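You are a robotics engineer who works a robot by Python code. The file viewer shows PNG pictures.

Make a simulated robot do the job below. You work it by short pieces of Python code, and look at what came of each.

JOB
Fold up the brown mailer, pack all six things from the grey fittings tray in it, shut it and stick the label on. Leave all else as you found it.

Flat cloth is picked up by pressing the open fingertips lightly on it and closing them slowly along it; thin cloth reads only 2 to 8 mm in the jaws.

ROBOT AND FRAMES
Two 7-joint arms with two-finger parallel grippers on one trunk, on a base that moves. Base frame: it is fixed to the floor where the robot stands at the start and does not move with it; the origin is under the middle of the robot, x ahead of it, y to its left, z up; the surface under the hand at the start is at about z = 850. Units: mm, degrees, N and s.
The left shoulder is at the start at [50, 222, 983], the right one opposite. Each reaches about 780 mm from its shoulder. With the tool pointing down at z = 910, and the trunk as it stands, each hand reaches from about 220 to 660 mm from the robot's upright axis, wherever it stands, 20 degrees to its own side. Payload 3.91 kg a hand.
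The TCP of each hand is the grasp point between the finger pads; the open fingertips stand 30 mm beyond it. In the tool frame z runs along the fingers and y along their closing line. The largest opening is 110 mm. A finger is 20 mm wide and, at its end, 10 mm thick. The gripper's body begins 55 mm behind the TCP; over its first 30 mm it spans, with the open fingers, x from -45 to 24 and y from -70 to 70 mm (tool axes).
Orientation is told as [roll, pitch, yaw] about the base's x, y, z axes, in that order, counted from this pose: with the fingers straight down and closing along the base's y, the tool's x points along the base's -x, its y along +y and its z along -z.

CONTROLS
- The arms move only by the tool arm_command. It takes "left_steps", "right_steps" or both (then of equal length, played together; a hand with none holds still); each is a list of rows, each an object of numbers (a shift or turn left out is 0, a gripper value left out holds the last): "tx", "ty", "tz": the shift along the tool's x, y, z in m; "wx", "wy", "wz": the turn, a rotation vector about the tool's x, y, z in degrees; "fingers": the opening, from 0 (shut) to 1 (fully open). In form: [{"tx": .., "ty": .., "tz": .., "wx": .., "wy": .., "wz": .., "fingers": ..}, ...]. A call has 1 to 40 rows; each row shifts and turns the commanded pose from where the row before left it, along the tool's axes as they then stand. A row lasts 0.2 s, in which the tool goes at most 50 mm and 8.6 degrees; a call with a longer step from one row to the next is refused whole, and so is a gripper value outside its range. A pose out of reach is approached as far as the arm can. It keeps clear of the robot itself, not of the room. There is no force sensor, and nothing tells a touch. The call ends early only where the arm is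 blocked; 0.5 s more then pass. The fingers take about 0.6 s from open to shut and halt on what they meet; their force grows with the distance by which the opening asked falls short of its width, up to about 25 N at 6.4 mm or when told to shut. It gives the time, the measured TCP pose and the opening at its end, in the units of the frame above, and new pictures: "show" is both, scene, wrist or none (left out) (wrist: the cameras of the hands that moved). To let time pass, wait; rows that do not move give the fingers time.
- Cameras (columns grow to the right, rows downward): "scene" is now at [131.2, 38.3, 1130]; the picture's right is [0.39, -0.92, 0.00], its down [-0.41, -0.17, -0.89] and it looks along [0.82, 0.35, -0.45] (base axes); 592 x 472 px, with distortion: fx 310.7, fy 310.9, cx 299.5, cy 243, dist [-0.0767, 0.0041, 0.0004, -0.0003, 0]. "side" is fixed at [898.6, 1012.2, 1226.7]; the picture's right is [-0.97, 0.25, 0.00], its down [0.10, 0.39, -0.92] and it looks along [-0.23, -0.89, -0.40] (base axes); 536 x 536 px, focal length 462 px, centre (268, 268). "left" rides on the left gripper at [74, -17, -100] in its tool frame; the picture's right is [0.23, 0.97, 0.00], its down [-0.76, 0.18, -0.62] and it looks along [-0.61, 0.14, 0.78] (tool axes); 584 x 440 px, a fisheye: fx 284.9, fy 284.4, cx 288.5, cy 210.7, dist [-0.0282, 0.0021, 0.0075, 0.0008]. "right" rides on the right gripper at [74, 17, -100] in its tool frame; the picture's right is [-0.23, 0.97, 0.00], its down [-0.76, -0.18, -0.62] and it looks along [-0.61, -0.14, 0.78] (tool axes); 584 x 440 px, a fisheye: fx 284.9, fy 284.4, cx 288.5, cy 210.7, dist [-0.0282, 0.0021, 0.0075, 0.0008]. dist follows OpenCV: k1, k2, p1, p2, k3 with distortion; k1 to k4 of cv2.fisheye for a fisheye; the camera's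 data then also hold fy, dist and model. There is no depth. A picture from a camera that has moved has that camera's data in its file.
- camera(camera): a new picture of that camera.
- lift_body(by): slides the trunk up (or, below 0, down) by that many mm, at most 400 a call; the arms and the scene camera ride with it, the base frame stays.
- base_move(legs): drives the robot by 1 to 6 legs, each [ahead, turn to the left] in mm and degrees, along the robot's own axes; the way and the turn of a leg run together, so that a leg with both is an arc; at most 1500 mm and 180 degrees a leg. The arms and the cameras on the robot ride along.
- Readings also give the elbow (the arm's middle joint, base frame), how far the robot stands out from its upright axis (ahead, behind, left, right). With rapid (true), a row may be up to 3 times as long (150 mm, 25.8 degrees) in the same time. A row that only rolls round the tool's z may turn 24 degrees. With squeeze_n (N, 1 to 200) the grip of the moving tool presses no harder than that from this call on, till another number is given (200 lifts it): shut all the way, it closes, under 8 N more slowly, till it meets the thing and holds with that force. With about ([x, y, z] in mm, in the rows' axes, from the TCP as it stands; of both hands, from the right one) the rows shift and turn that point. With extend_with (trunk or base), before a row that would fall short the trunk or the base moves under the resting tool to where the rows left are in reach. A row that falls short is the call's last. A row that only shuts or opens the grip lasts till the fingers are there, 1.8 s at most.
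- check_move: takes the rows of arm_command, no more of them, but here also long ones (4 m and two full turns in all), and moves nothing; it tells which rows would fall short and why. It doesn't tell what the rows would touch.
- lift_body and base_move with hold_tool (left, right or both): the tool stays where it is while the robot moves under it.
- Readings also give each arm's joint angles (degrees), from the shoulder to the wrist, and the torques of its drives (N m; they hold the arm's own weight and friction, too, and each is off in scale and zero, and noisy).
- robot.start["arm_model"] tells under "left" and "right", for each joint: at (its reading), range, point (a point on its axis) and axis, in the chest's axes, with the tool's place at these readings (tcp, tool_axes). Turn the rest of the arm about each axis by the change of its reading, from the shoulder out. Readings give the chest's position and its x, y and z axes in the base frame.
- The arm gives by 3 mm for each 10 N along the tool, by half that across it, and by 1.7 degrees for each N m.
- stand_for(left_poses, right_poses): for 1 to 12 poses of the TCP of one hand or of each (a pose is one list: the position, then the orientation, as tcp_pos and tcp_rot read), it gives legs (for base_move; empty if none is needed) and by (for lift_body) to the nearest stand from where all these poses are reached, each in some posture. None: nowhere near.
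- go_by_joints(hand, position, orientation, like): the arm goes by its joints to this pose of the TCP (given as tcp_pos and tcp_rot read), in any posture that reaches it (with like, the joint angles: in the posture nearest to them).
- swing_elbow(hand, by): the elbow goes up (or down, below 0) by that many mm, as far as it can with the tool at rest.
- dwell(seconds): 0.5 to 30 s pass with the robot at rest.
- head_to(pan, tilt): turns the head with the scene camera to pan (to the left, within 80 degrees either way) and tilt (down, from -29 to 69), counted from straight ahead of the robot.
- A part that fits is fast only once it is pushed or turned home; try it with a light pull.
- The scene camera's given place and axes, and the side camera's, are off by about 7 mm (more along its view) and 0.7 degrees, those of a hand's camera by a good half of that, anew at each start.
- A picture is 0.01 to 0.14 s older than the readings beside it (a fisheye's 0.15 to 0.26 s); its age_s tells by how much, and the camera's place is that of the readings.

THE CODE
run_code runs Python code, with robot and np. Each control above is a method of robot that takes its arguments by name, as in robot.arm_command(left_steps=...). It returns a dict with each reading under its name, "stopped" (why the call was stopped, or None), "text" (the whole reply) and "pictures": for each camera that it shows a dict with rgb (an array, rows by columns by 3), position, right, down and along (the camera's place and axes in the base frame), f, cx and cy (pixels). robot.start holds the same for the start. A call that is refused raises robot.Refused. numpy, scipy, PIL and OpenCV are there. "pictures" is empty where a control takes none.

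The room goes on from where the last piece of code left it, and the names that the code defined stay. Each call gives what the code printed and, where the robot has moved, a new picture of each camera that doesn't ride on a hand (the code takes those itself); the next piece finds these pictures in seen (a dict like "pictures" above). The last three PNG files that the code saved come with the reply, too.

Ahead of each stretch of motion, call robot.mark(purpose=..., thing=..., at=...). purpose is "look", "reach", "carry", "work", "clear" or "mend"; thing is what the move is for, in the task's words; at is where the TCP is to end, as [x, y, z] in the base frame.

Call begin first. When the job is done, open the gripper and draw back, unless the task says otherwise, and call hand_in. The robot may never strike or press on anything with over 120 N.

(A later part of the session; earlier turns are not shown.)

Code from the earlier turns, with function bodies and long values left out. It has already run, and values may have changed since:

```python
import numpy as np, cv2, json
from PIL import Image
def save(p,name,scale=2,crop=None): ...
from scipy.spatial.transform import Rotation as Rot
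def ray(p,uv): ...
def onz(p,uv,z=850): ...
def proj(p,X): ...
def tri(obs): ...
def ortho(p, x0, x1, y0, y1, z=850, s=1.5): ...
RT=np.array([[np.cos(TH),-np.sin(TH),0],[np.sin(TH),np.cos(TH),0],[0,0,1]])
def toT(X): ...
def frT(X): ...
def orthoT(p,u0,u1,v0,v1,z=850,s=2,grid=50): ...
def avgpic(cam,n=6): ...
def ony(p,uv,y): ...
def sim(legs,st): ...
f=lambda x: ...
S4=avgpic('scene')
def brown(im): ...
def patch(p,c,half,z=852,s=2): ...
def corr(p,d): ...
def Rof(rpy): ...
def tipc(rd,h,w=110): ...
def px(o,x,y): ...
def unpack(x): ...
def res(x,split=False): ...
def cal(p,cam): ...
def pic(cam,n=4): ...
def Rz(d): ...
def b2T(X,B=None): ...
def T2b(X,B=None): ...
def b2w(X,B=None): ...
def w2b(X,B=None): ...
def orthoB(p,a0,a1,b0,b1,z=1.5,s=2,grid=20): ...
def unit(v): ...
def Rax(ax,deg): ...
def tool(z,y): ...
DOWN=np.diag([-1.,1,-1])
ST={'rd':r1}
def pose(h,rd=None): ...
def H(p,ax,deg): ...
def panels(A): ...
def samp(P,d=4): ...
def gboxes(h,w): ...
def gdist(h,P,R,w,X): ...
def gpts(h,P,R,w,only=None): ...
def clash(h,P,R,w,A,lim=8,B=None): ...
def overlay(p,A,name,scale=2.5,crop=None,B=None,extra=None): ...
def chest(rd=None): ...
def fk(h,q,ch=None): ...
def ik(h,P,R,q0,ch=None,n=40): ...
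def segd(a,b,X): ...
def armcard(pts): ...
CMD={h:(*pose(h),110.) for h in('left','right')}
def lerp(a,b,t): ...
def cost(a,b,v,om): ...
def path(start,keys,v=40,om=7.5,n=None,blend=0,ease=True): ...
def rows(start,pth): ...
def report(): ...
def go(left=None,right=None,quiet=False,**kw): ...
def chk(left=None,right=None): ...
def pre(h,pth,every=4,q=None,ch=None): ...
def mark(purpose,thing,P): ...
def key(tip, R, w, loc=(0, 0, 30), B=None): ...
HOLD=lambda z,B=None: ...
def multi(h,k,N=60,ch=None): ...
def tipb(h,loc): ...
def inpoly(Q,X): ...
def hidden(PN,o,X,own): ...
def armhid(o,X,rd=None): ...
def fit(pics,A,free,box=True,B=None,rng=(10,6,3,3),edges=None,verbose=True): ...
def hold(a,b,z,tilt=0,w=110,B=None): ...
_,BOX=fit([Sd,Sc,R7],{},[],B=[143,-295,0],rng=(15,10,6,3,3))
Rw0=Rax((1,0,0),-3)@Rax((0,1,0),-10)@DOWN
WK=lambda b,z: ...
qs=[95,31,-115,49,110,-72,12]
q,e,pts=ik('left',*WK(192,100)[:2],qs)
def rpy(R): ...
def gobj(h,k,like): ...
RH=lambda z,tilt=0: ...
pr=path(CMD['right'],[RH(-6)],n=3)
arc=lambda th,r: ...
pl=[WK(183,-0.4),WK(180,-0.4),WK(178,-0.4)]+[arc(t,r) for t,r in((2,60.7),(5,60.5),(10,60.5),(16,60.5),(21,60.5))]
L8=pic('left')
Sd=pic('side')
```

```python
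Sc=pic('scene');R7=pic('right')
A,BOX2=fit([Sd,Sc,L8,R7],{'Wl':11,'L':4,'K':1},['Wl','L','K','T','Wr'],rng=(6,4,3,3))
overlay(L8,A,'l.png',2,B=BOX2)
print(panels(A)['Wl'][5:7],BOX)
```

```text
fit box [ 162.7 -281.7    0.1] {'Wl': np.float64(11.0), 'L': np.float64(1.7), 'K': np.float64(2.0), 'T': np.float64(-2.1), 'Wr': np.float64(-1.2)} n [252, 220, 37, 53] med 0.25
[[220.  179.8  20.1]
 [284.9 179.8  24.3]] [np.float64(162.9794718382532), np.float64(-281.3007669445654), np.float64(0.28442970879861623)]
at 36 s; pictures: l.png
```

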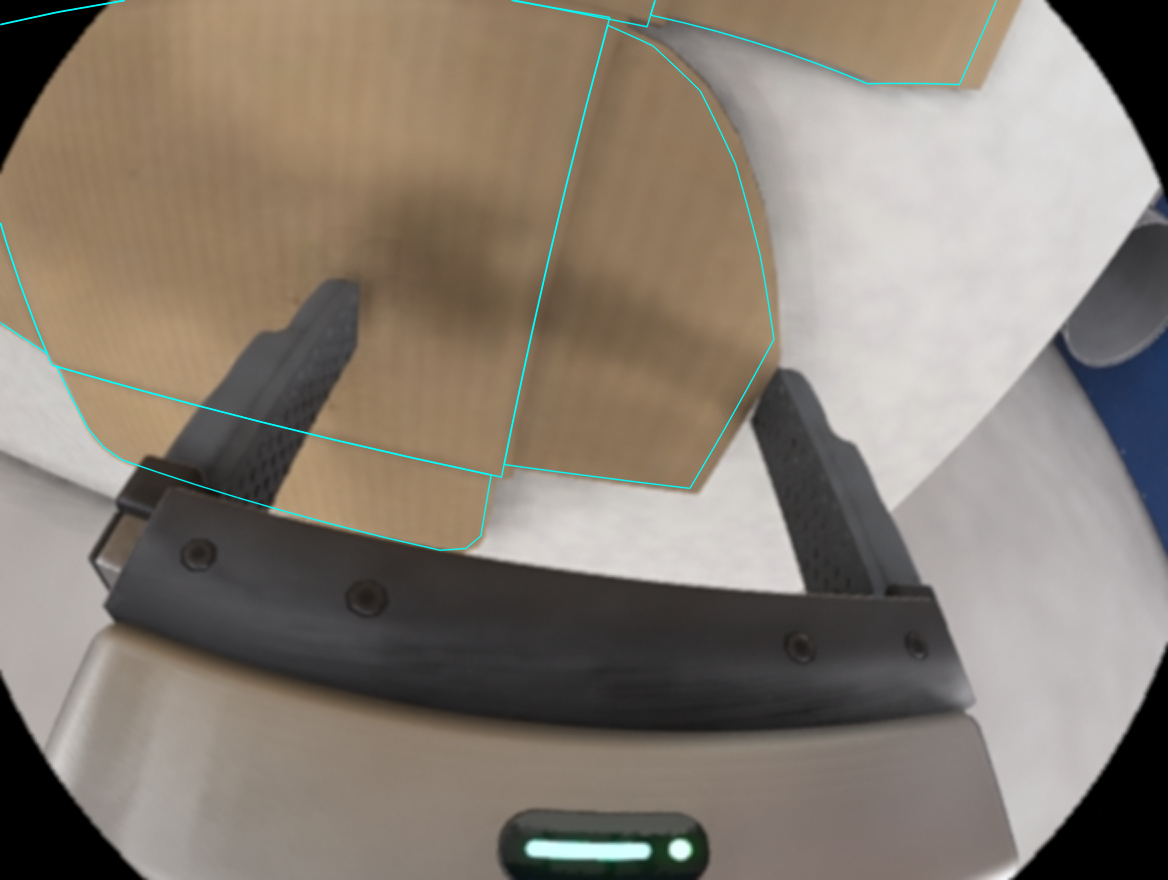

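```python
BOX=BOX2
def Rlid(th,g,ps):
    g,ps=np.radians([g,ps]); d=[np.sin(ps)*np.cos(g),-np.cos(ps)*np.cos(g),-np.sin(g)]; y=[-np.sin(ps)*np.sin(g),np.cos(ps)*np.sin(g),-np.cos(g)]
    return Rax((0,-1,0),th)@tool(d,y)
def LK(th,g,ps,r=160,b=120,n=-1):
    p=np.array([82.3,b,1])+Rax((0,-1,0),th)@np.array([r,0,n]); return key(p,Rlid(th,g,ps),110,(0,55,30))
Rend=Rlid(0,20,35)
def Rmix(t): return Rot.from_rotvec(Rot.from_matrix(Rend@Rw0.T).as_rotvec()*t).as_matrix()@Rw0
loc=(10,55,30)
roll=[key((229,b,z),Rmix(t),110,loc) for t,b,z in((.15,173.5,21.3),(.3,173,21),(.45,171.5,20.3),(.6,168,19),(.75,161,17.5),(.9,152,16),(1,142,15))]
sw=[LK(6.5,14,33,b=122),LK(15,10,28),LK(30,6,18),LK(45,4,8),LK(60,2,-3)]
sw2=[LK(75,0,-12),LK(90,0,-20),LK(105,0,-26),LK(120,0,-30)]
pl=path(CMD['left'],roll,v=20,om=6)
pl+=path(pl[-1],sw,v=30,om=6)
pl2=path(pl[-1],sw2,v=30,om=6)
pre('left',pl+pl2,3)
print([round(gpts('left',*k)[:,2].min()-850,1) for k in pl])
for th,k in zip((6.5,15,30,45,60,75,90,105,120),sw+sw2): print(th,clash('left',*k,{'K':th},15),clash('right',*RH(2,22),{'K':th},15))
print(chk(left=pl+pl2))
```

```text
0 [ 397. -158.  908.] q [  87.   34. -110.   52.  105.  -60.   16.] e 0.0 elb [  92.  -89. 1183.] card 534
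3 [ 399. -147.  920.] q [  83.   40. -102.   50.  116.  -58.    9.] e 0.0 elb [  74.  -64. 1171.] card 549
6 [ 399. -135.  928.] q [ 75.  44. -89.  46. 126. -58.   2.] e 0.0 elb [  56.  -49. 1146.] card 549
9 [ 398. -126.  930.] q [ 64.  45. -70.  42. 132. -61.  -3.] e 0.0 elb [  40.  -44. 1113.] card 549
12 [ 395. -125.  928.] q [ 52.  43. -50.  39. 135. -64.  -5.] e 0.0 elb [  25.  -52. 1074.] card 549
15 [ 390. -141.  927.] q [ 45.  39. -35.  39. 134. -66. -13.] e 0.0 elb [  17.  -65. 1046.] card 548
18 [ 372. -143.  950.] q [ 45.  34. -24.  32. 132. -81. -29.] e 0.0 elb [  26.  -80. 1040.] card 544
21 [ 348. -138.  976.] q [ 51.  33. -22.  21. 131. -97. -44.] e 0.1 elb [  47.  -87. 1060.] card 542
24 [ 318. -136.  999.] q [  50.   36.  -24.   27.  133. -104.  -55.] e 0.1 elb [  37.  -72. 1063.] card 546
27 [ 284. -134. 1016.] q [  47.   44.  -30.   41.  137. -105.  -65.] e 0.1 elb [  11.  -44. 1067.] card 549
30 [ 258. -133. 1022.] q [  43.   50.  -32.   53.  138. -103.  -72.] e 0.1 elb [ -14.  -22. 1072.] card 549
33 [ 216. -133. 1024.] q [ 32.  59. -25.  71. 136. -97. -82.] e 0.0 elb [ -63.    7. 1077.] card 549
36 [ 172. -134. 1014.] q [ 10.  66.  -8.  88. 134. -87. -94.] e 0.0 elb [-125.   27. 1086.] card 549
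39 [ 130. -135.  991.] q [ -22.   65.   18.  102.  130.  -77. -109.] e 0.1 elb [-192.   26. 1084.] card 549
41 [ 110. -136.  976.] q [ -30.   58.   26.  107.  125.  -76. -116.] e 0.0 elb [-225.   11. 1066.] card 549
[np.float64(20.1), np.float64(19.1), np.float64(18.0), np.float64(17.0), np.float64(15.7), np.float64(14.5), np.float64(13.1), np.float64(11.7), np.float64(10.1), np.float64(8.9), np.float64(7.4), np.float64(6.3), np.float64(5.1), np.float64(4.7), np.float64(4.9), np.float64(5.8), np.float64(10.2), np.float64(18.7), np.float64(24.9), np.float64(31.2), np.float64(36.7), np.float64(43.3), np.float64(49.9), np.float64(57.5), np.float64(63.2), np.float64(66.2), np.float64(70.1), np.float64(73.9), np.float64(76.2)]
6.5 ['L/tip+:1', 'Wl/fin+:-8'] ['B/tip+:1', 'Sr/tip-:1']
15 ['L/tip+:1', 'Wl/fin+:-8'] ['B/tip+:1', 'Sr/tip-:1']
30 ['L/tip+:1', 'Wl/fin+:-6'] ['B/tip+:1', 'Sr/tip-:1']
45 ['L/tip+:2', 'Wl/fin+:-3'] ['B/tip+:1', 'Sr/tip-:1']
60 ['L/tip+:3', 'Wl/fin+:-1'] ['B/tip+:1', 'Sr/tip-:1']
75 ['L/tip+:1', 'Wl/tip+:1'] ['B/tip+:1', 'Sr/tip-:1']
90 ['L/tip+:1', 'Wl/tip+:1'] ['B/tip+:1', 'Sr/tip-:1']
105 ['L/tip+:1', 'Wl/fin+:1'] ['B/tip+:1', 'Sr/tip-:1']
120 ['L/tip+:1', 'Wl/fin+:1'] ['B/tip+:1', 'Sr/tip-:1']
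every row is in reach
at 36 s; pictures: scene, side
```

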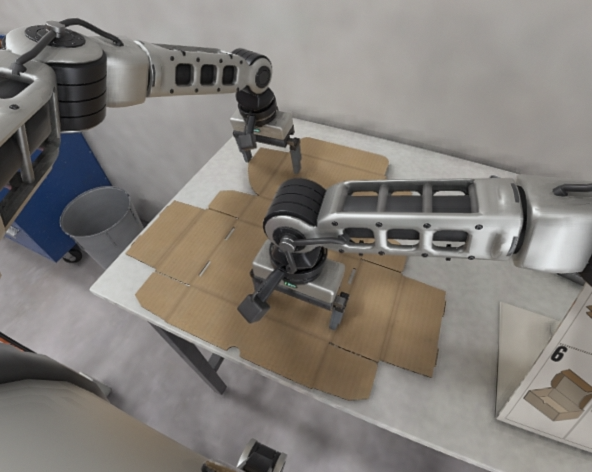

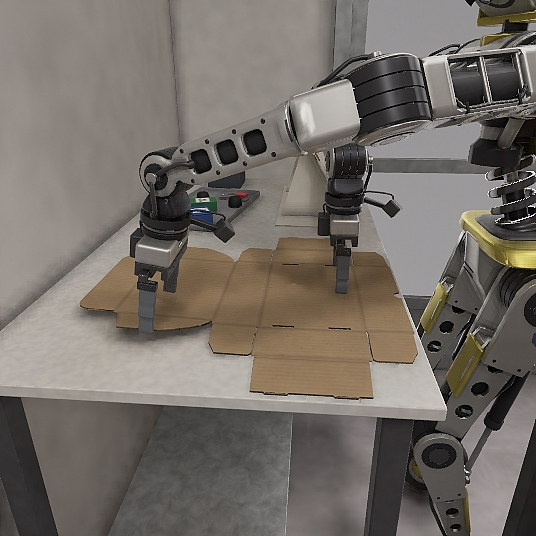

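```python
mark('work','brown mailer (back wall and lid)',LK(105,0,-26)[0])
go(left=pl[:18])
L8=pic('left');Sd=pic('side');Sc=pic('scene')
A,B2=fit([Sd,Sc,L8],{'Wl':12,'L':4,'K':12},['Wl','L','K','T','Wr'],rng=(12,8,6,4,3,3))
overlay(L8,A,'l.png',2,B=B2);overlay(Sd,A,'s.png',4,crop=(40,150,450,420),B=B2)
```

```text
left P [ 378.  -145.1  941.5] err [-0.7 -0.9  0.3] [ 0.2 -0.2 -0.1] w 109.9 q [ 46.  38. -37.  34. 143. -74. -26.] elb [  23.  -69. 1045.] card 546 tq [12.66, 8.49, 2.98, 3.16, 1.2, -0.08, 0.02]
right P [ 111.5 -343.1  882.7] err [-1.5 -0.5  8.7] [-0.1  0.1 -0.5] w 109.8 q [  80.   -9. -106.   86.  -99.   75.  -82.] elb [ 134. -621. 1151.] card 90 tq [5.77, -1.56, 1.21, -0.1, -0.41, -1.3, -0.2]
t 40.5 chest [-206.7 -468.4 1202.8] stopped None
fit box [ 163.3 -282.2   -0.4] {'Wl': np.float64(7.8), 'L': np.float64(18.2), 'K': np.float64(-0.6), 'T': np.float64(-3.4), 'Wr': np.float64(-12.0)} n [127, 217, 17] med 0.25
at 40 s; pictures: scene, side, l.png, s.png
```

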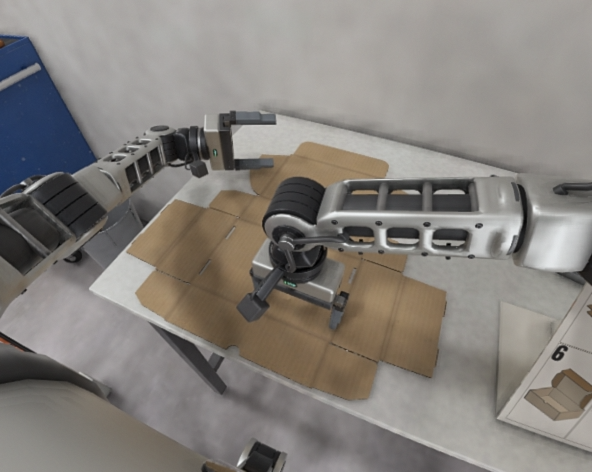

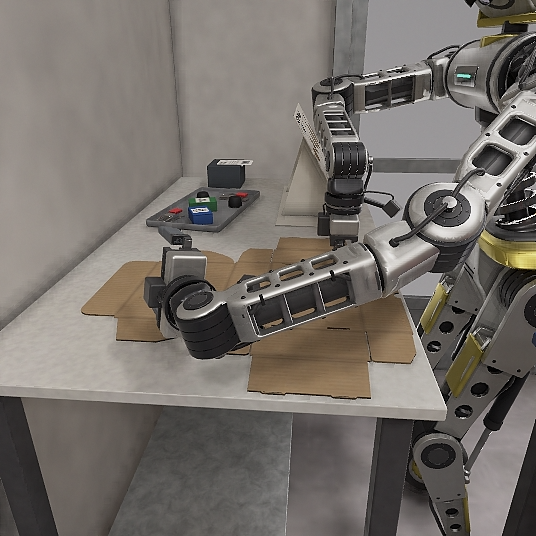

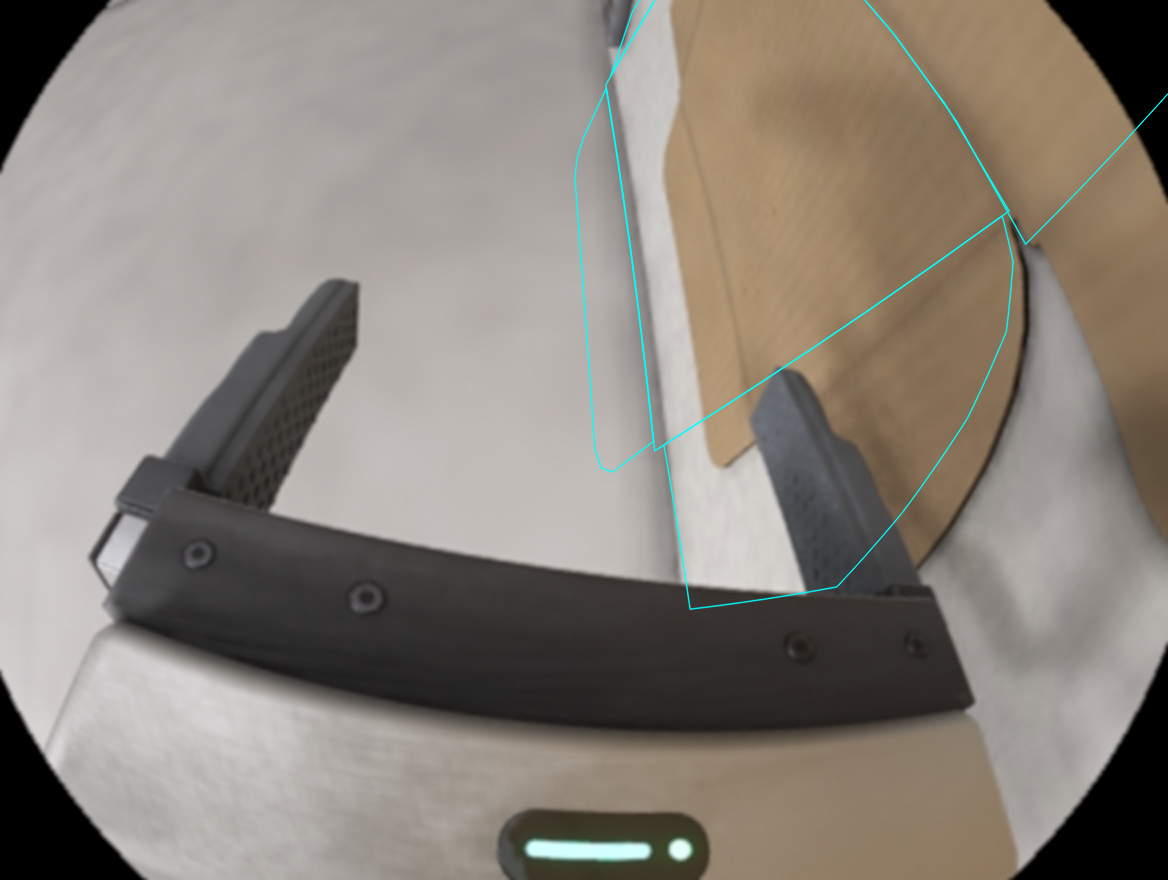

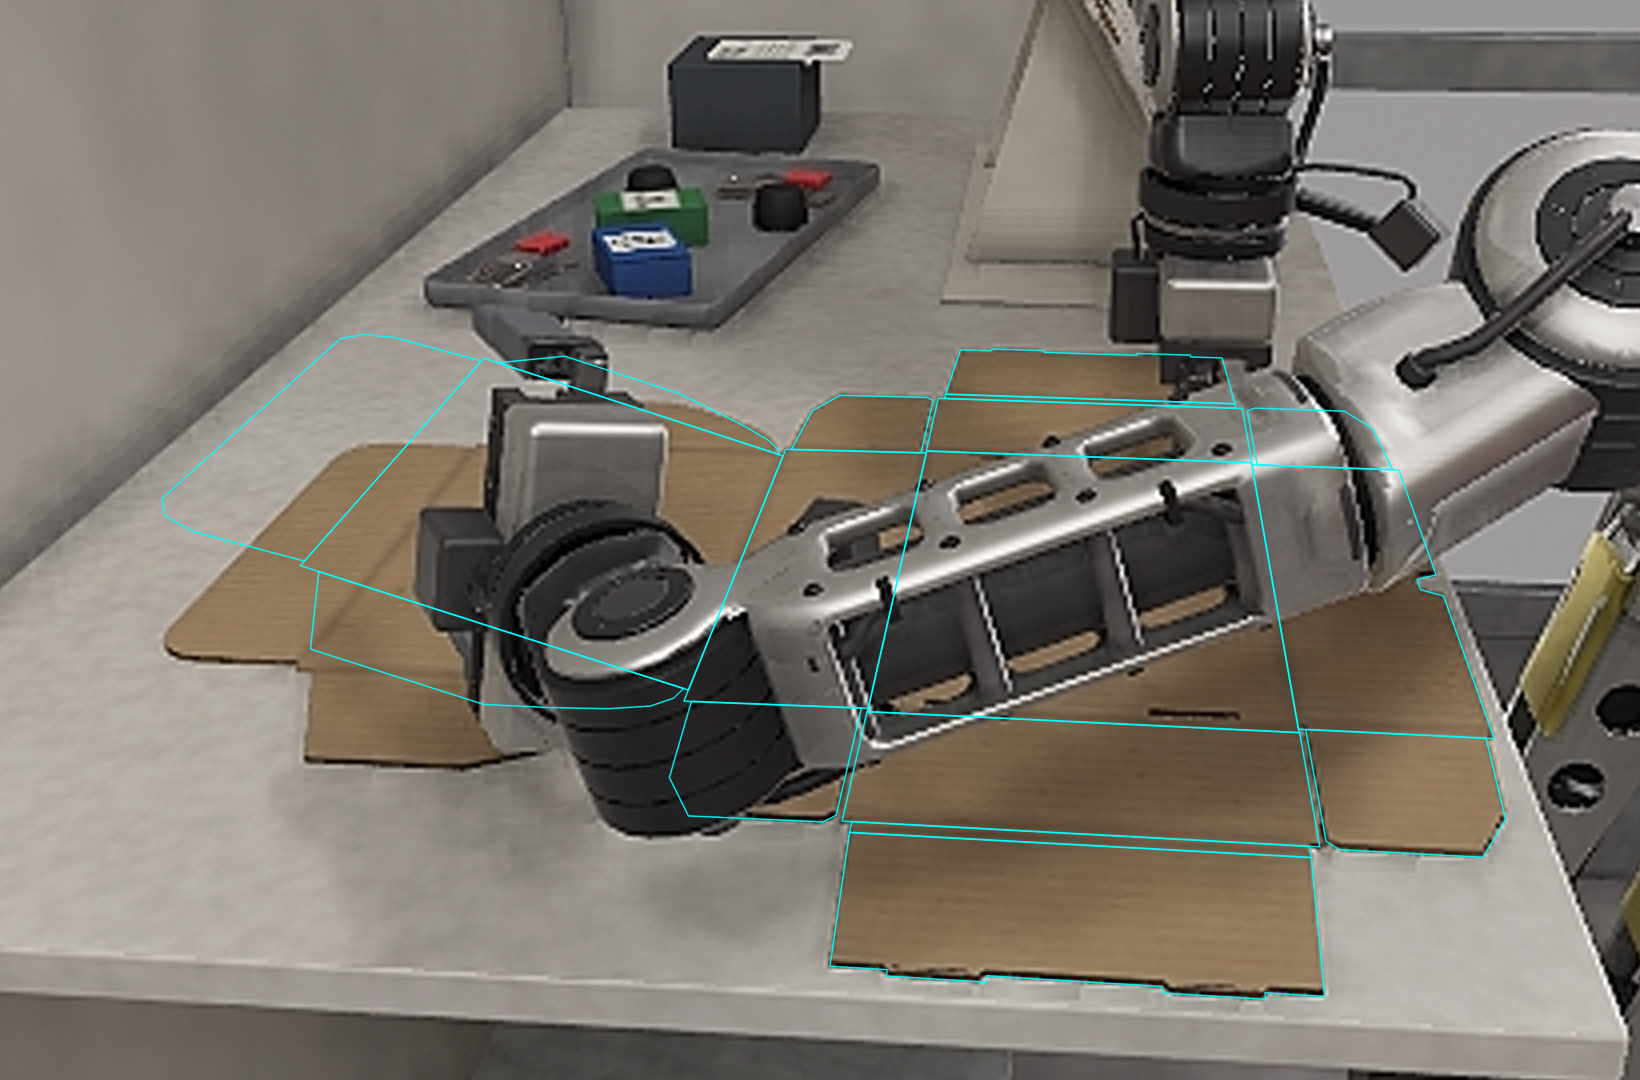

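```python
A,BOX=fit([Sd,Sc,L8,pic('right')],{},['Wl'],rng=(6,4,3,3))
def Rg(pitch,yaw,beta): return Rz(yaw)@Rax((1,0,0),-beta)@Rax((0,1,0),-pitch)@DOWN
far=(-10,55,30)
G=lambda b,z,p=0,y=-6,be=1.7:key((239,b,z),Rg(p,y,be),110,far)
k=G(187,0); print(T2b(k[0]+k[1]@np.array([10,55,30])),T2b(k[0]+k[1]@np.array([-10,-55,30])))
mark('mend','brown mailer (lid wing)',G(187,0)[0])
pl=path(CMD['left'],[G(188,25,8),G(187,9)],blend=1,v=30)+[G(187,3),G(187,-0.5)]
print([round(gpts('left',*k)[:,2].min()-850,1) for k in pl])
pre('left',pl); print(chk(left=pl))
```

```text
fit box [ 163.7 -282.3   -0.2] {'Wl': np.float64(-2.4)} n [190, 218, 80, 51] med 0.26
[219.1 189.1   0. ] [227.5  77.7   3.3]
[np.float64(17.7), np.float64(14.8), np.float64(11.1), np.float64(8.4), np.float64(6.7), np.float64(6.0), np.float64(6.2), np.float64(7.4), np.float64(9.3), np.float64(11.5), np.float64(13.7), np.float64(16.5), np.float64(14.4), np.float64(8.7), np.float64(2.7), np.float64(-0.8)]
0 [ 379. -144.  940.] q [ 46.  39. -38.  37. 140. -72. -25.] e 0.0 elb [  19.  -64. 1049.] card 547
4 [ 380. -145.  928.] q [ 57.  46. -60.  48. 126. -63. -14.] e 0.0 elb [  26.  -40. 1094.] card 548
8 [ 382. -147.  916.] q [ 72.  45. -81.  54. 107. -63.   0.] e 0.0 elb [  52.  -47. 1136.] card 548
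12 [ 386. -148.  897.] q [ 79.  32. -93.  44.  91. -73.   6.] e 0.0 elb [  96. -102. 1152.] card 532
15 [ 388. -149.  881.] q [ 77.  25. -93.  33.  93. -76.  -0.] e 0.0 elb [ 108. -131. 1141.] card 520
every row is in reach
at 40 s; pictures: scene, side
```

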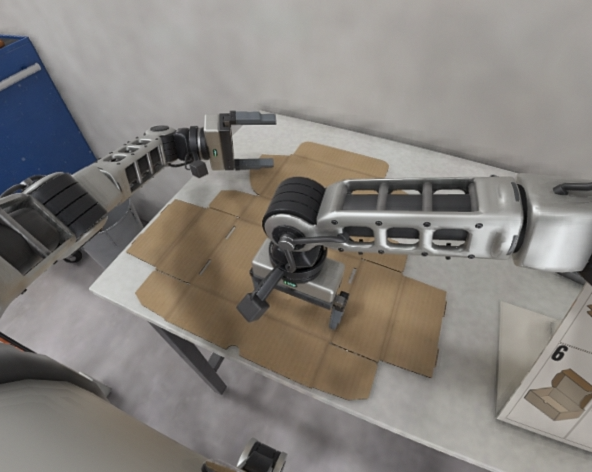

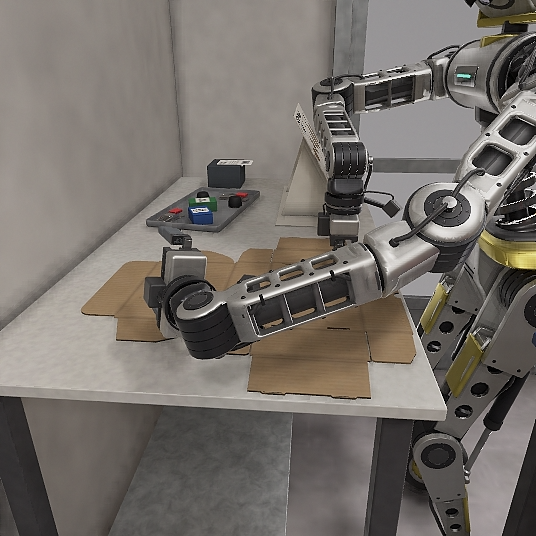

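```python
pl=path(CMD['left'],[G(188,36,8),G(187,9)],blend=1,v=30)+[G(187,3),G(187,-0.5)]
go(left=pl)
print(tipb('left',far),tipb('left',(10,55,30)),tipb('left',(0,-55,30)))
L8=pic('left'); overlay(L8,{},'l.png',6,crop=(300,110,480,260))
```

```text
left P [ 388.3 -150.4  881.6] err [ 0.7 -1.6  0.5] [ 0.2 -0.  -0.1] w 109.8 q [ 73.  25. -78.  32.  79. -80.  -0.] elb [ 108. -135. 1127.] card 518 tq [14.43, 2.98, 2.52, 0.96, -0.03, -0.2, 0.02]
right P [ 111.5 -343.   882.7] err [-1.5 -0.4  8.7] [-0.1 -0.  -0.5] w 109.8 q [  80.   -9. -106.   86.  -99.   75.  -82.] elb [ 134. -621. 1151.] card 91 tq [5.59, -0.85, 1.21, 0.18, -0.42, -1.38, -0.16]
t 44.5 chest [-206.8 -468.4 1202.9] stopped None
[239.8 185.5   0.2] [220.  187.6   0.2] [218.2  77.2   3.1]
at 45 s; pictures: scene, side, l.png
```

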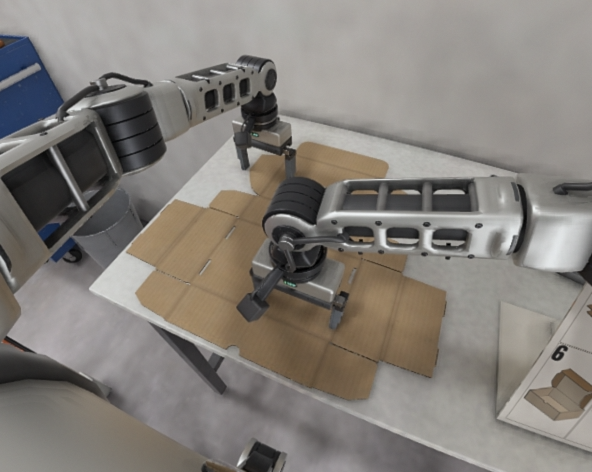

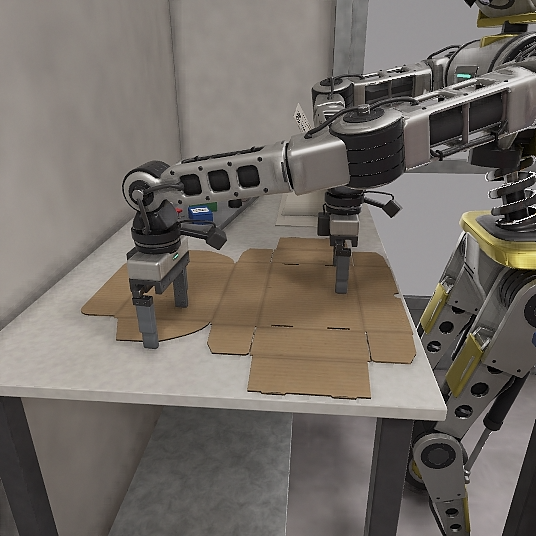

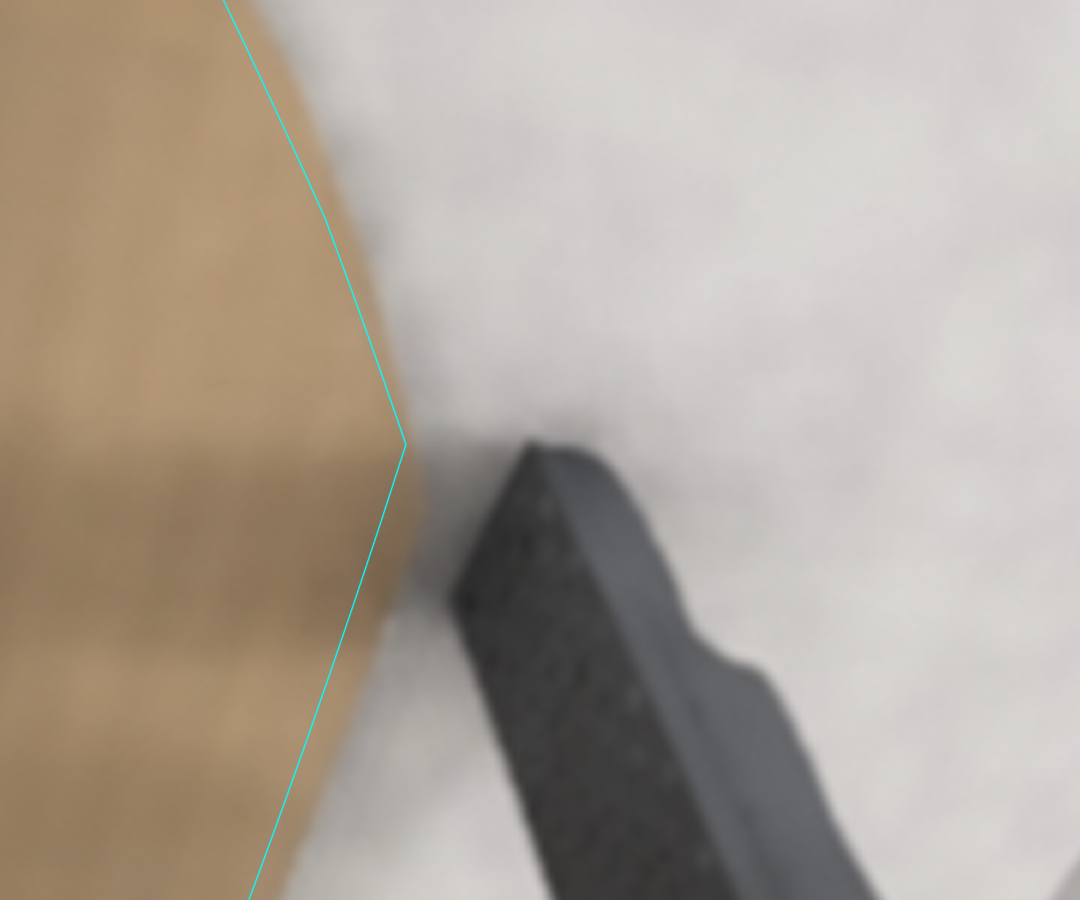

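```python
G=lambda b,z,p=0,y=-6,be=1.7:key((242,b,z),Rg(p,y,be),110,far)
mark('work','brown mailer (back wall and lid)',G(178,19,28,10,20)[0])
pl=[G(183.5,-0.7),G(181,-0.7),G(179.5,-0.7),G(179.3,1.5),G(179,5,1),G(178.6,11,4,be=2.5),G(178.2,16,10,be=3.5),G(177.8,19,16,be=4.5),G(177.8,20,22,be=5.5),G(177.8,20,28,be=6),G(177.8,20,28,0,7),G(178.6,20,28,6,9)]
piv=(1.5,55,24); kk=pl[-1]; pv=T2b(kk[0]+kk[1]@np.array(piv)); print(pv)
R1=Rg(28,6,9)
def Rmix(t): return Rot.from_rotvec(Rot.from_matrix(Rend@R1.T).as_rotvec()*t).as_matrix()@R1
print(np.degrees(Rot.from_matrix(Rend@R1.T).magnitude()))
pl+=[key(pv,Rmix(t),110,piv) for t in(.1,.2,.3)]
print([round(gpts('left',*k)[:,2].min()-850,1) for k in pl])
go(left=pl)
L8=pic('left');Sd=pic('side');Sc=pic('scene')
A,B2=fit([Sd,Sc,L8],{'Wl':11,'L':2,'K':2},['Wl','L','K','T','Wr'],rng=(6,4,3,3))
overlay(L8,None,'l.png',2.5);overlay(Sd,None,'s.png',6,crop=(60,230,300,400))
```

```text
[229.1 177.2  19.9]
64.0246273738808
[np.float64(-1.0), np.float64(-1.0), np.float64(-1.0), np.float64(1.2), np.float64(4.3), np.float64(9.1), np.float64(11.9), np.float64(12.6), np.float64(11.5), np.float64(9.5), np.float64(9.3), np.float64(9.0), np.float64(8.1), np.float64(7.3), np.float64(6.7)]
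left P [ 390.6 -146.1  914.4] err [ 0.1 -1.2 -1. ] [ 0.3 -0.2 -0.2] w 109.9 q [ 59.  50. -65.  69.  88. -50.  23.] elb [  21.  -24. 1105.] card 548 tq [12.88, 5.06, 5.45, 1.76, 0.17, 0.45, 0.05]
right P [ 111.6 -342.8  882.7] err [-1.4 -0.2  8.7] [-0.  -0.1 -0.7] w 109.9 q [  80.   -9. -106.   86.  -98.   75.  -82.] elb [ 134. -621. 1151.] card 91 tq [5.58, -1.36, 1.18, 0.06, -0.29, -1.21, -0.24]
t 48.5 chest [-207.3 -468.4 1202.6] stopped None
fit box [ 163.9 -282.2   -0.6] {'Wl': np.float64(-0.1), 'L': np.float64(-0.6), 'K': np.float64(0.1), 'T': np.float64(1.0), 'Wr': np.float64(-1.4)} n [225, 215, 85] med 0.26
at 49 s; pictures: scene, side, l.png, s.png
```

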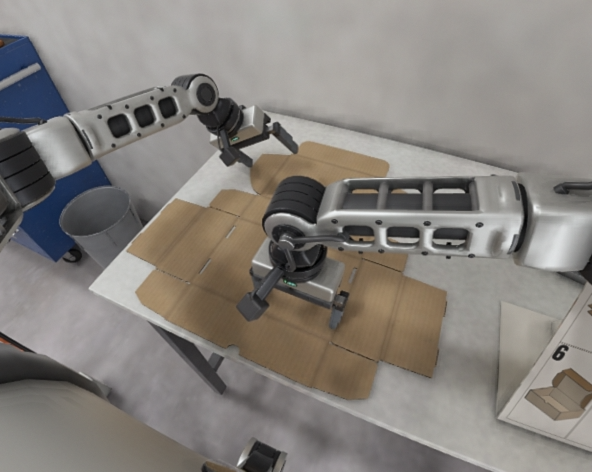

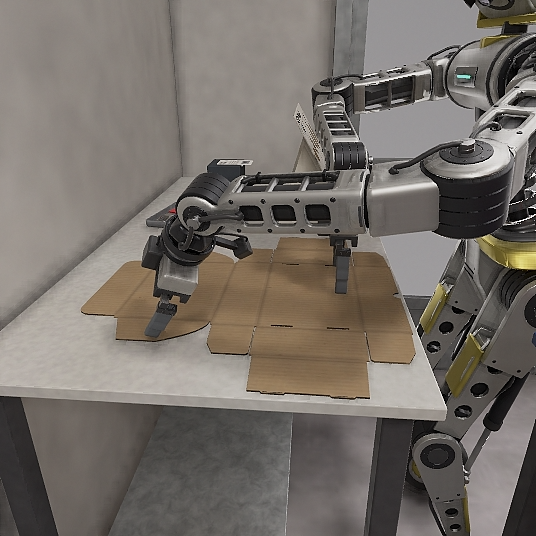

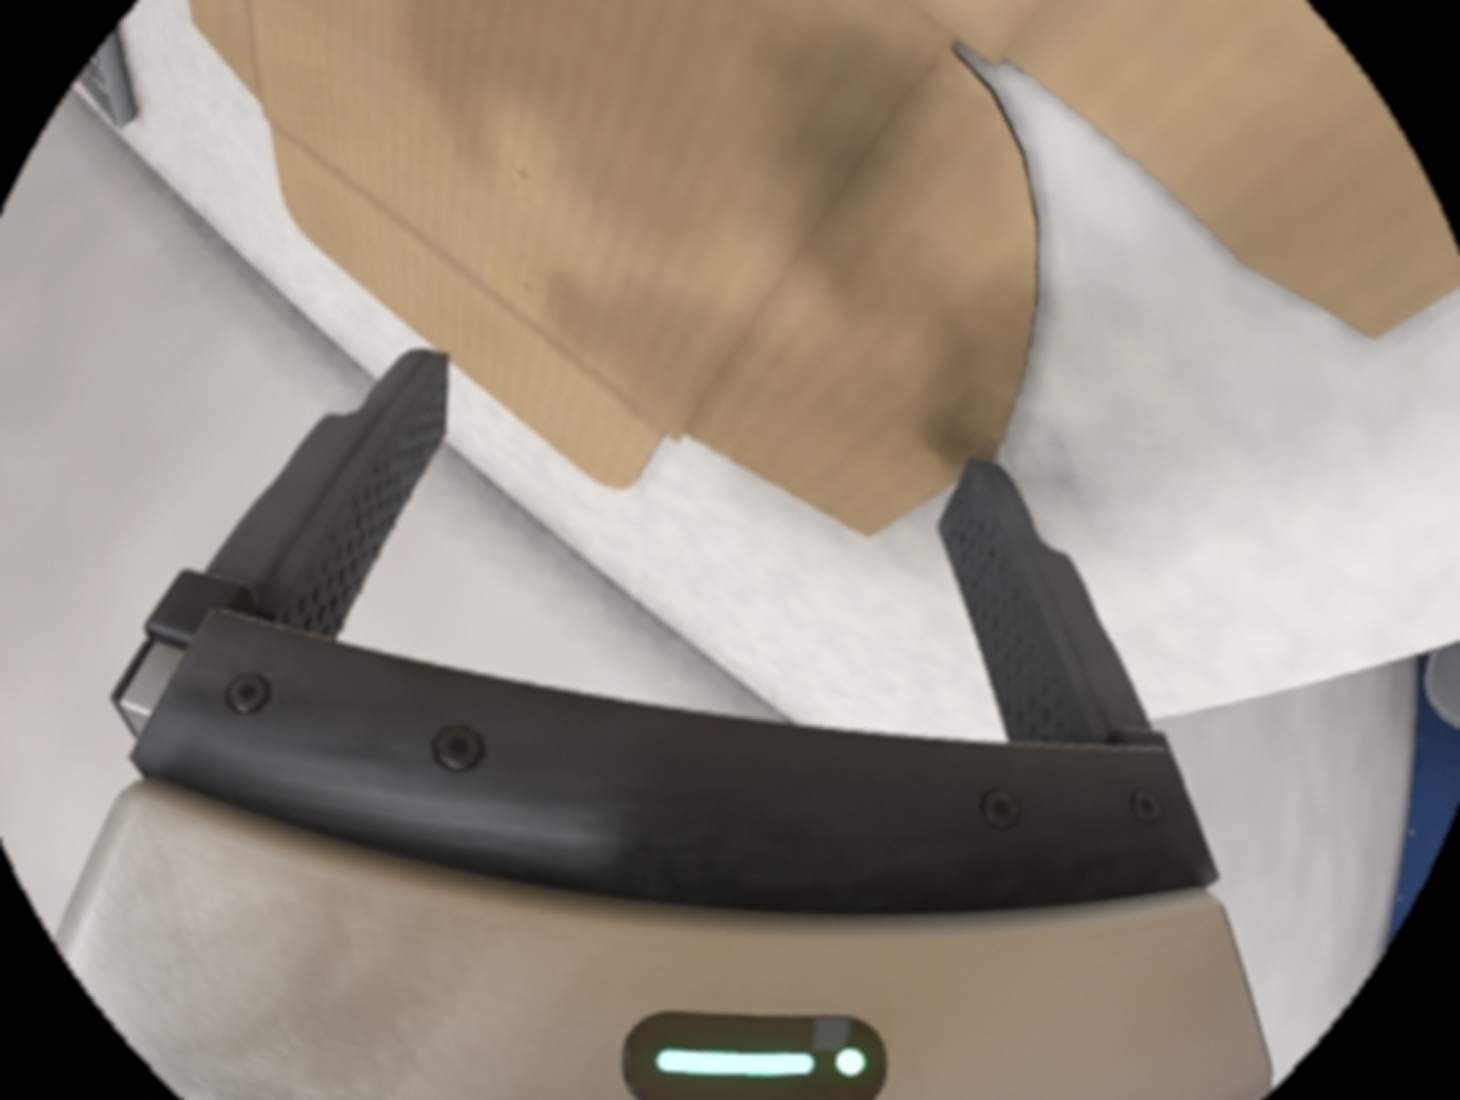

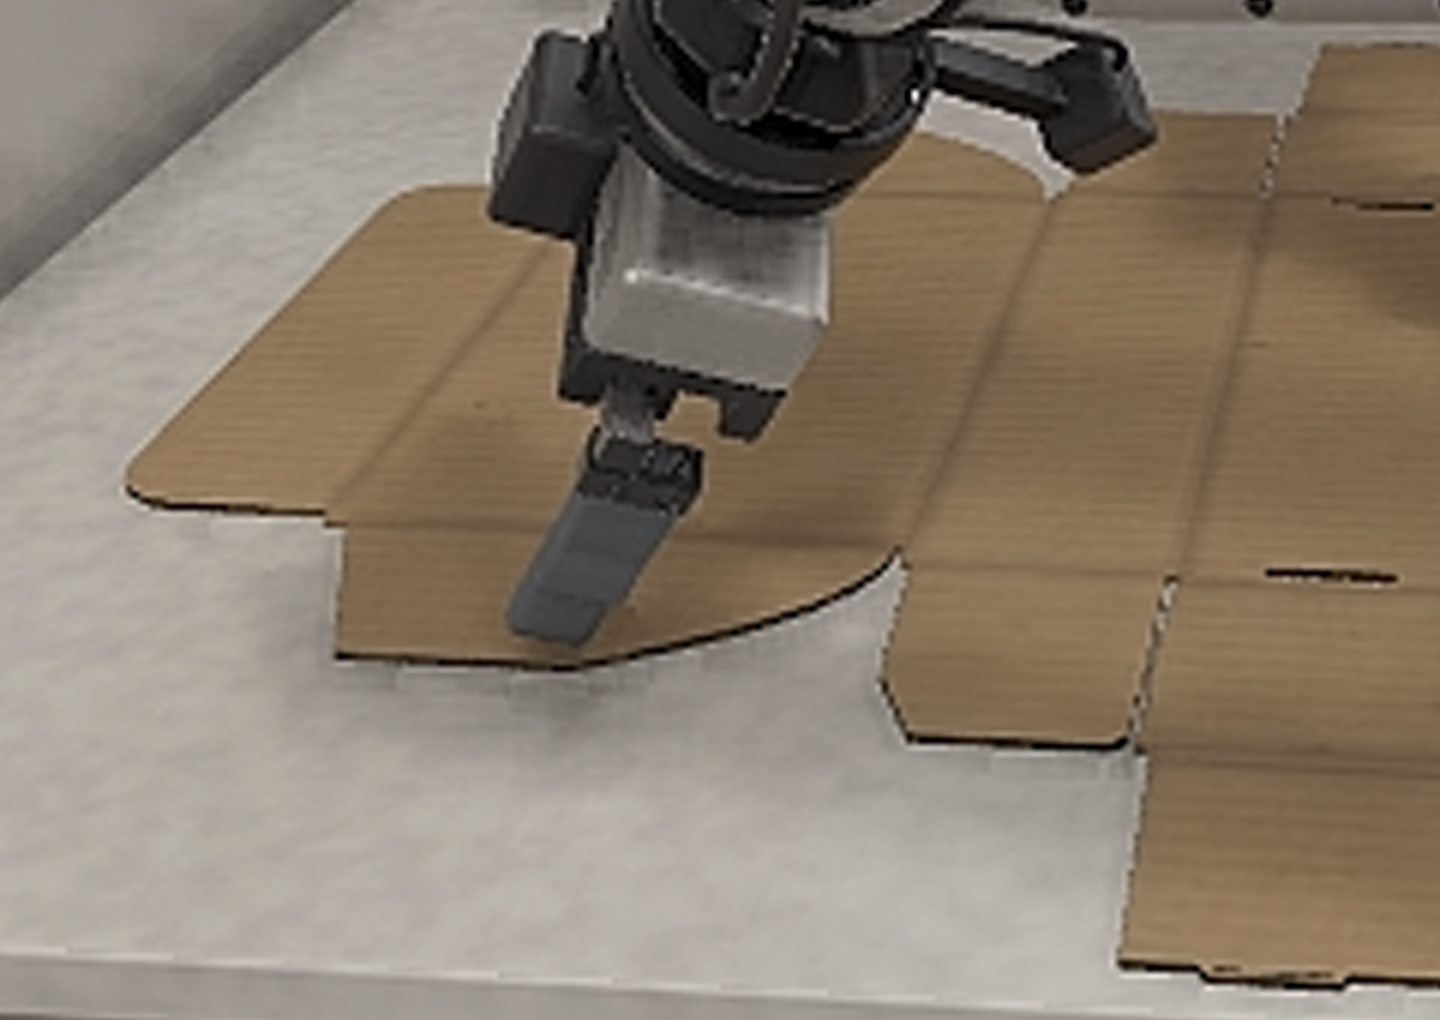

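```python
A,BOX=fit([Sd,Sc,L8,pic('right')],{},[],rng=(4,3,3))
print(tipb('right',(10,60,30)),tipb('right',(10,-60,30)))
# table edges from the head picture
Image.fromarray(orthoT(cal(S4,'scene'),-30,420,-200,40,850,3,grid=10)).save('o.png')
pv=tipb('right',(10,60,30)); pv[2]=0; PV=b2T(pv)
def Bturn(d):
    c=PV-Rz(BOX[2]+d)@pv; return [c[0],c[1],BOX[2]+d]
BN=Bturn(28); print(BN)
for n in('Wl','Il','F','B','Ir','T'): print(n,b2T(panels({})[n],BN)[:,:2].round().tolist())
```

```text
fit box [ 164.1 -282.4   -0.5] {} n [226, 217, 84, 51] med 0.27
[-62.   -0.9   2.7] [ -61.8 -120.9    2.7]
[np.float64(156.68747450053905), np.float64(-253.33467257780052), np.float64(27.512575491409642)]
Wl [[242.0, -77.0], [239.0, -66.0], [239.0, -52.0], [245.0, -34.0], [256.0, -12.0], [269.0, 9.0], [327.0, 39.0], [375.0, -8.0]]
Il [[-9.0, -105.0], [131.0, -32.0], [95.0, 30.0], [79.0, 21.0], [78.0, 24.0], [50.0, 10.0], [52.0, 7.0], [4.0, -18.0], [2.0, -15.0], [-25.0, -30.0], [-24.0, -32.0], [-40.0, -41.0]]
F [[142.0, -403.0], [26.0, -180.0], [-39.0, -214.0], [15.0, -316.0], [25.0, -316.0], [30.0, -325.0], [24.0, -334.0], [77.0, -436.0]]
B [[143.0, -405.0], [289.0, -329.0], [171.0, -102.0], [25.0, -178.0]]
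Ir [[183.0, -474.0], [323.0, -401.0], [353.0, -466.0], [337.0, -474.0], [339.0, -477.0], [311.0, -491.0], [310.0, -489.0], [262.0, -514.0], [263.0, -516.0], [236.0, -531.0], [234.0, -528.0], [218.0, -536.0]]
T [[488.0, -208.0], [383.0, -8.0], [424.0, 13.0], [439.0, 14.0], [451.0, 7.0], [538.0, -162.0], [538.0, -175.0], [528.0, -187.0]]
at 49 s; pictures: o.png
```

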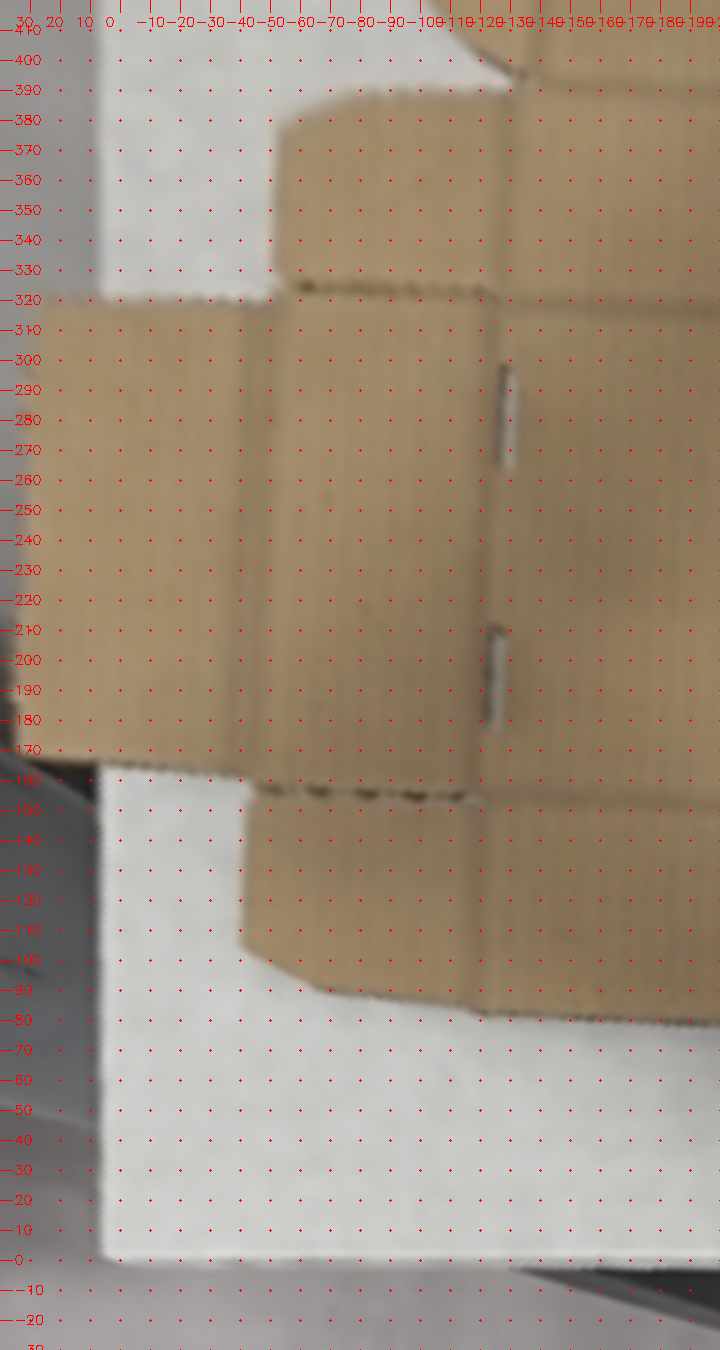

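```python
def Rhold(tilt,roll=0): return Rax((1,0,0),-roll)@Rax((0,1,0),-tilt)@DOWN
PIV=lambda z,B=None,roll=2,tilt=20:key((pv[0],pv[1],z),Rhold(tilt,roll),110,(10,60,30),B)
HK=lambda a,z,B=None:key((a,237,z),Rg(15,0,2.5),110,(10,60,30),B)
plA=path(CMD['left'],[key((170,215,40),Rg(20,6,12),110,(10,60,30)),HK(90,25),HK(87,6)],blend=1,v=30)+[HK(86,-0.5),HK(80,-0.7)]
prA=path(CMD['right'],[PIV(-2.5,tilt=10,roll=1),PIV(-1.5)],n=len(plA))
ds=[1,3.5,7,10.5,14,17.5,21,24.5,27,28]
plB=[HK(76.5,-0.7,Bturn(d)) for d in ds]; prB=[PIV(-1.5,Bturn(d)) for d in ds]
print([round(gpts('left',*k)[:,2].min()-850,1) for k in plA+plB])
pre('left',plA+plB);pre('right',prA+prB)
print(chk(left=plA+plB,right=prA+prB))
```

```text
[np.float64(12.9), np.float64(25.7), np.float64(32.8), np.float64(33.3), np.float64(28.8), np.float64(19.7), np.float64(5.7), np.float64(-0.8), np.float64(-1.0), np.float64(-1.0), np.float64(-1.0), np.float64(-1.0), np.float64(-1.0), np.float64(-1.0), np.float64(-1.0), np.float64(-1.0), np.float64(-1.0), np.float64(-1.0), np.float64(-1.0)]
0 [ 380. -140.  919.] q [ 60.  52. -66.  71.  86. -52.  24.] e 0.0 elb [  12.  -20. 1112.] card 548
4 [ 282. -109.  916.] q [ 62.  65. -73.  94.  74. -65.  30.] e 0.0 elb [ -35.   18. 1141.] card 548
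8 [ 248. -105.  883.] q [ 58.  68. -76.  99.  70. -62.  32.] e 0.0 elb [ -53.   25. 1139.] card 548
12 [209. -82. 883.] q [ 55.  76. -76. 106.  67. -60.  44.] e 0.0 elb [ -87.   40. 1155.] card 548
16 [157. -62. 883.] q [ 52.  85. -78. 115.  62. -59.  62.] e 0.0 elb [-126.   50. 1178.] card 548
18 [144. -59. 883.] q [ 51.  87. -78. 118.  61. -58.  67.] e 0.0 elb [-135.   51. 1184.] card 548
0 [ 112. -343.  875.] q [  79.   -9. -106.   86. -101.   76.  -81.] e 0.0 elb [ 130. -620. 1142.] card 89
4 [ 106. -342.  880.] q [  78.  -10. -106.   91. -113.   81.  -72.] e 0.0 elb [ 127. -612. 1136.] card 93
8 [ 101. -342.  882.] q [  75.  -12. -106.   95. -124.   88.  -66.] e 0.0 elb [ 121. -603. 1124.] card 96
12 [ 111. -341.  882.] q [  75.   -9. -106.   96. -126.   85.  -78.] e 0.0 elb [ 124. -618. 1121.] card 85
16 [ 125. -337.  882.] q [  76.   -7. -106.   96. -126.   78.  -93.] e 0.0 elb [ 128. -631. 1126.] card 78
18 [ 129. -335.  882.] q [  76.   -6. -106.   96. -126.   77.  -97.] e 0.0 elb [ 129. -634. 1127.] card 77
every row is in reach
at 49 s; pictures: scene, side
```

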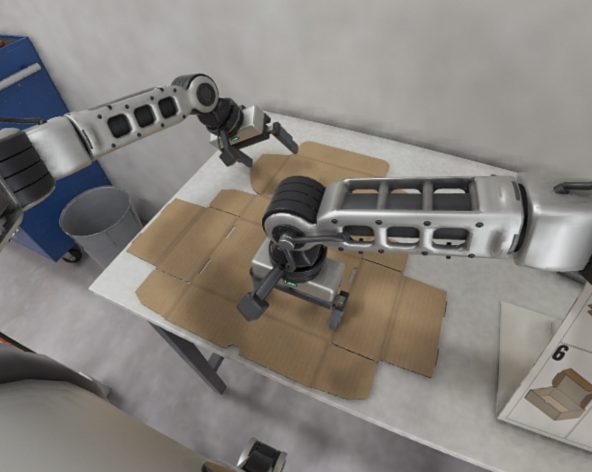

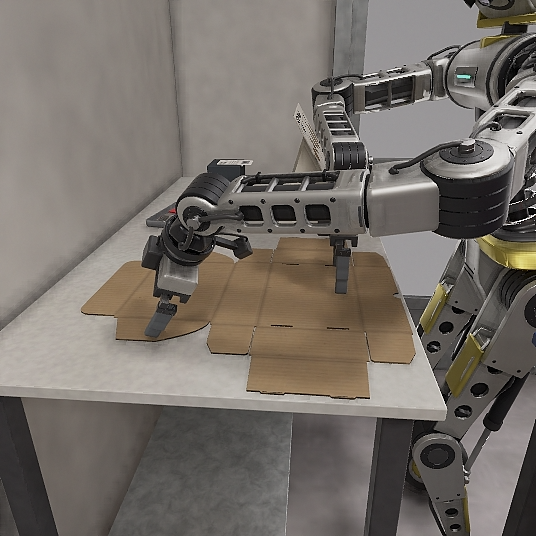

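```python
mark('mend','brown mailer',plB[-1][0])
rd=robot.swing_elbow(hand='right',by=55); ST['rd']=rd; report()
go(left=plA,right=prA)
print(tipb('left',(10,60,30)),tipb('right',(10,60,30)))
```

```text
left P [ 390.4 -145.9  914.1] err [-0.1 -1.  -1.3] [ 0.3 -0.2 -0.2] w 109.9 q [ 60.  50. -66.  69.  89. -49.  23.] elb [  20.  -25. 1106.] card 547 tq [13.68, 5.93, 5.96, 1.84, 0.26, 0.32, 0.0]
right P [ 111.7 -342.8  882.7] err [-1.3 -0.2  8.7] [-0.  -0.1 -0.7] w 109.9 q [  93.  -14. -118.   86.  -84.   62.  -82.] elb [ 128. -597. 1206.] card 131 tq [5.72, -0.48, 1.45, -0.05, -0.48, -1.41, -0.19]
t 49.6 chest [-205.9 -468.6 1201.9] stopped None
left P [ 249.9 -103.1  883.7] err [2.3 1.6 0.2] [ 0.3 -0.1 -0. ] w 109.9 q [ 59.  68. -77.  98.  70. -62.  32.] elb [ -49.   26. 1141.] card 549 tq [7.92, 6.97, 4.09, 1.23, 0.27, -0.06, 0.09]
right P [ 102.  -340.8  886. ] err [1.3 0.8 3.8] [ 0.5 -0.  -0.3] w 109.6 q [  86.  -16. -114.   95. -115.   78.  -60.] elb [ 125. -587. 1175.] card 123 tq [7.7, -0.48, 4.45, 1.5, 0.39, -0.41, -0.15]
t 51.8 chest [-206.  -468.5 1205.9] stopped None
[ 82.4 238.7  -0.2] [-60.5   0.2   2.8]
at 52 s; pictures: scene, side
```

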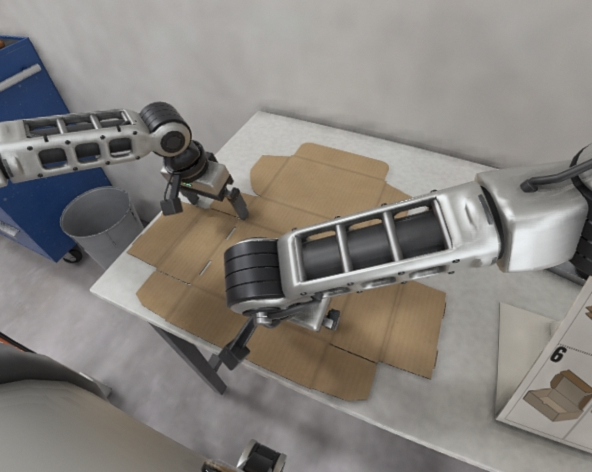

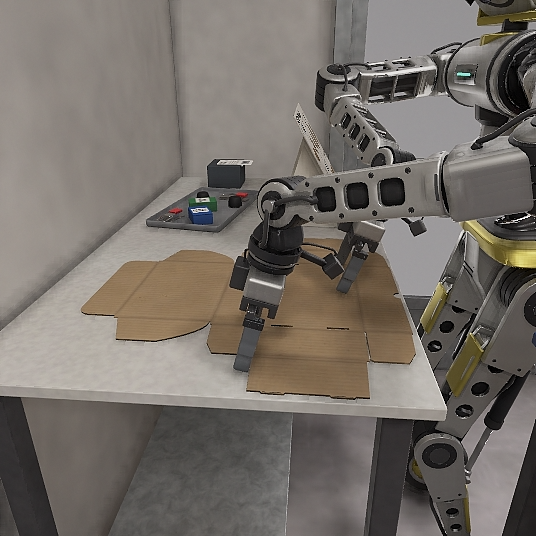

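```python
plB=[HK(76.5,-1.3,Bturn(d)) for d in ds]
go(left=plB,right=prB)
Sd=pic('side');Sc=pic('scene');R7=pic('right');L8=pic('left')
A,BOX=fit([Sd,Sc,R7,L8],{},[],B=BN,rng=(12,8,5,3,3))
print(tipb('right',(10,60,30)))
overlay(Sc,{},'s.png',3,crop=(50,80,550,440))
```

```text
left P [145.8 -58.6 884.5] err [2.  0.3 1.6] [ 0.8 -0.6 -0.7] w 109.3 q [ 50.  86. -78. 118.  59. -58.  67.] elb [-135.   52. 1184.] card 549 tq [2.02, 9.53, 1.84, 1.43, 1.04, -0.38, 0.28]
right P [ 127.6 -333.6  884.7] err [-1.   1.8  2.5] [0.6 0.8 0.3] w 109.4 q [  89.  -11. -116.   96. -116.   64.  -90.] elb [ 133. -610. 1189.] card 112 tq [9.69, 1.11, 3.56, -0.63, -0.32, 0.19, 0.12]
t 54.3 chest [-206.3 -468.4 1205.7] stopped None
fit box [ 145.  -258.6   24.4] {} n [265, 201, 51, 64] med 0.49
[-49.7  -1.7   1.9]
at 54 s; pictures: scene, side, s.png
```

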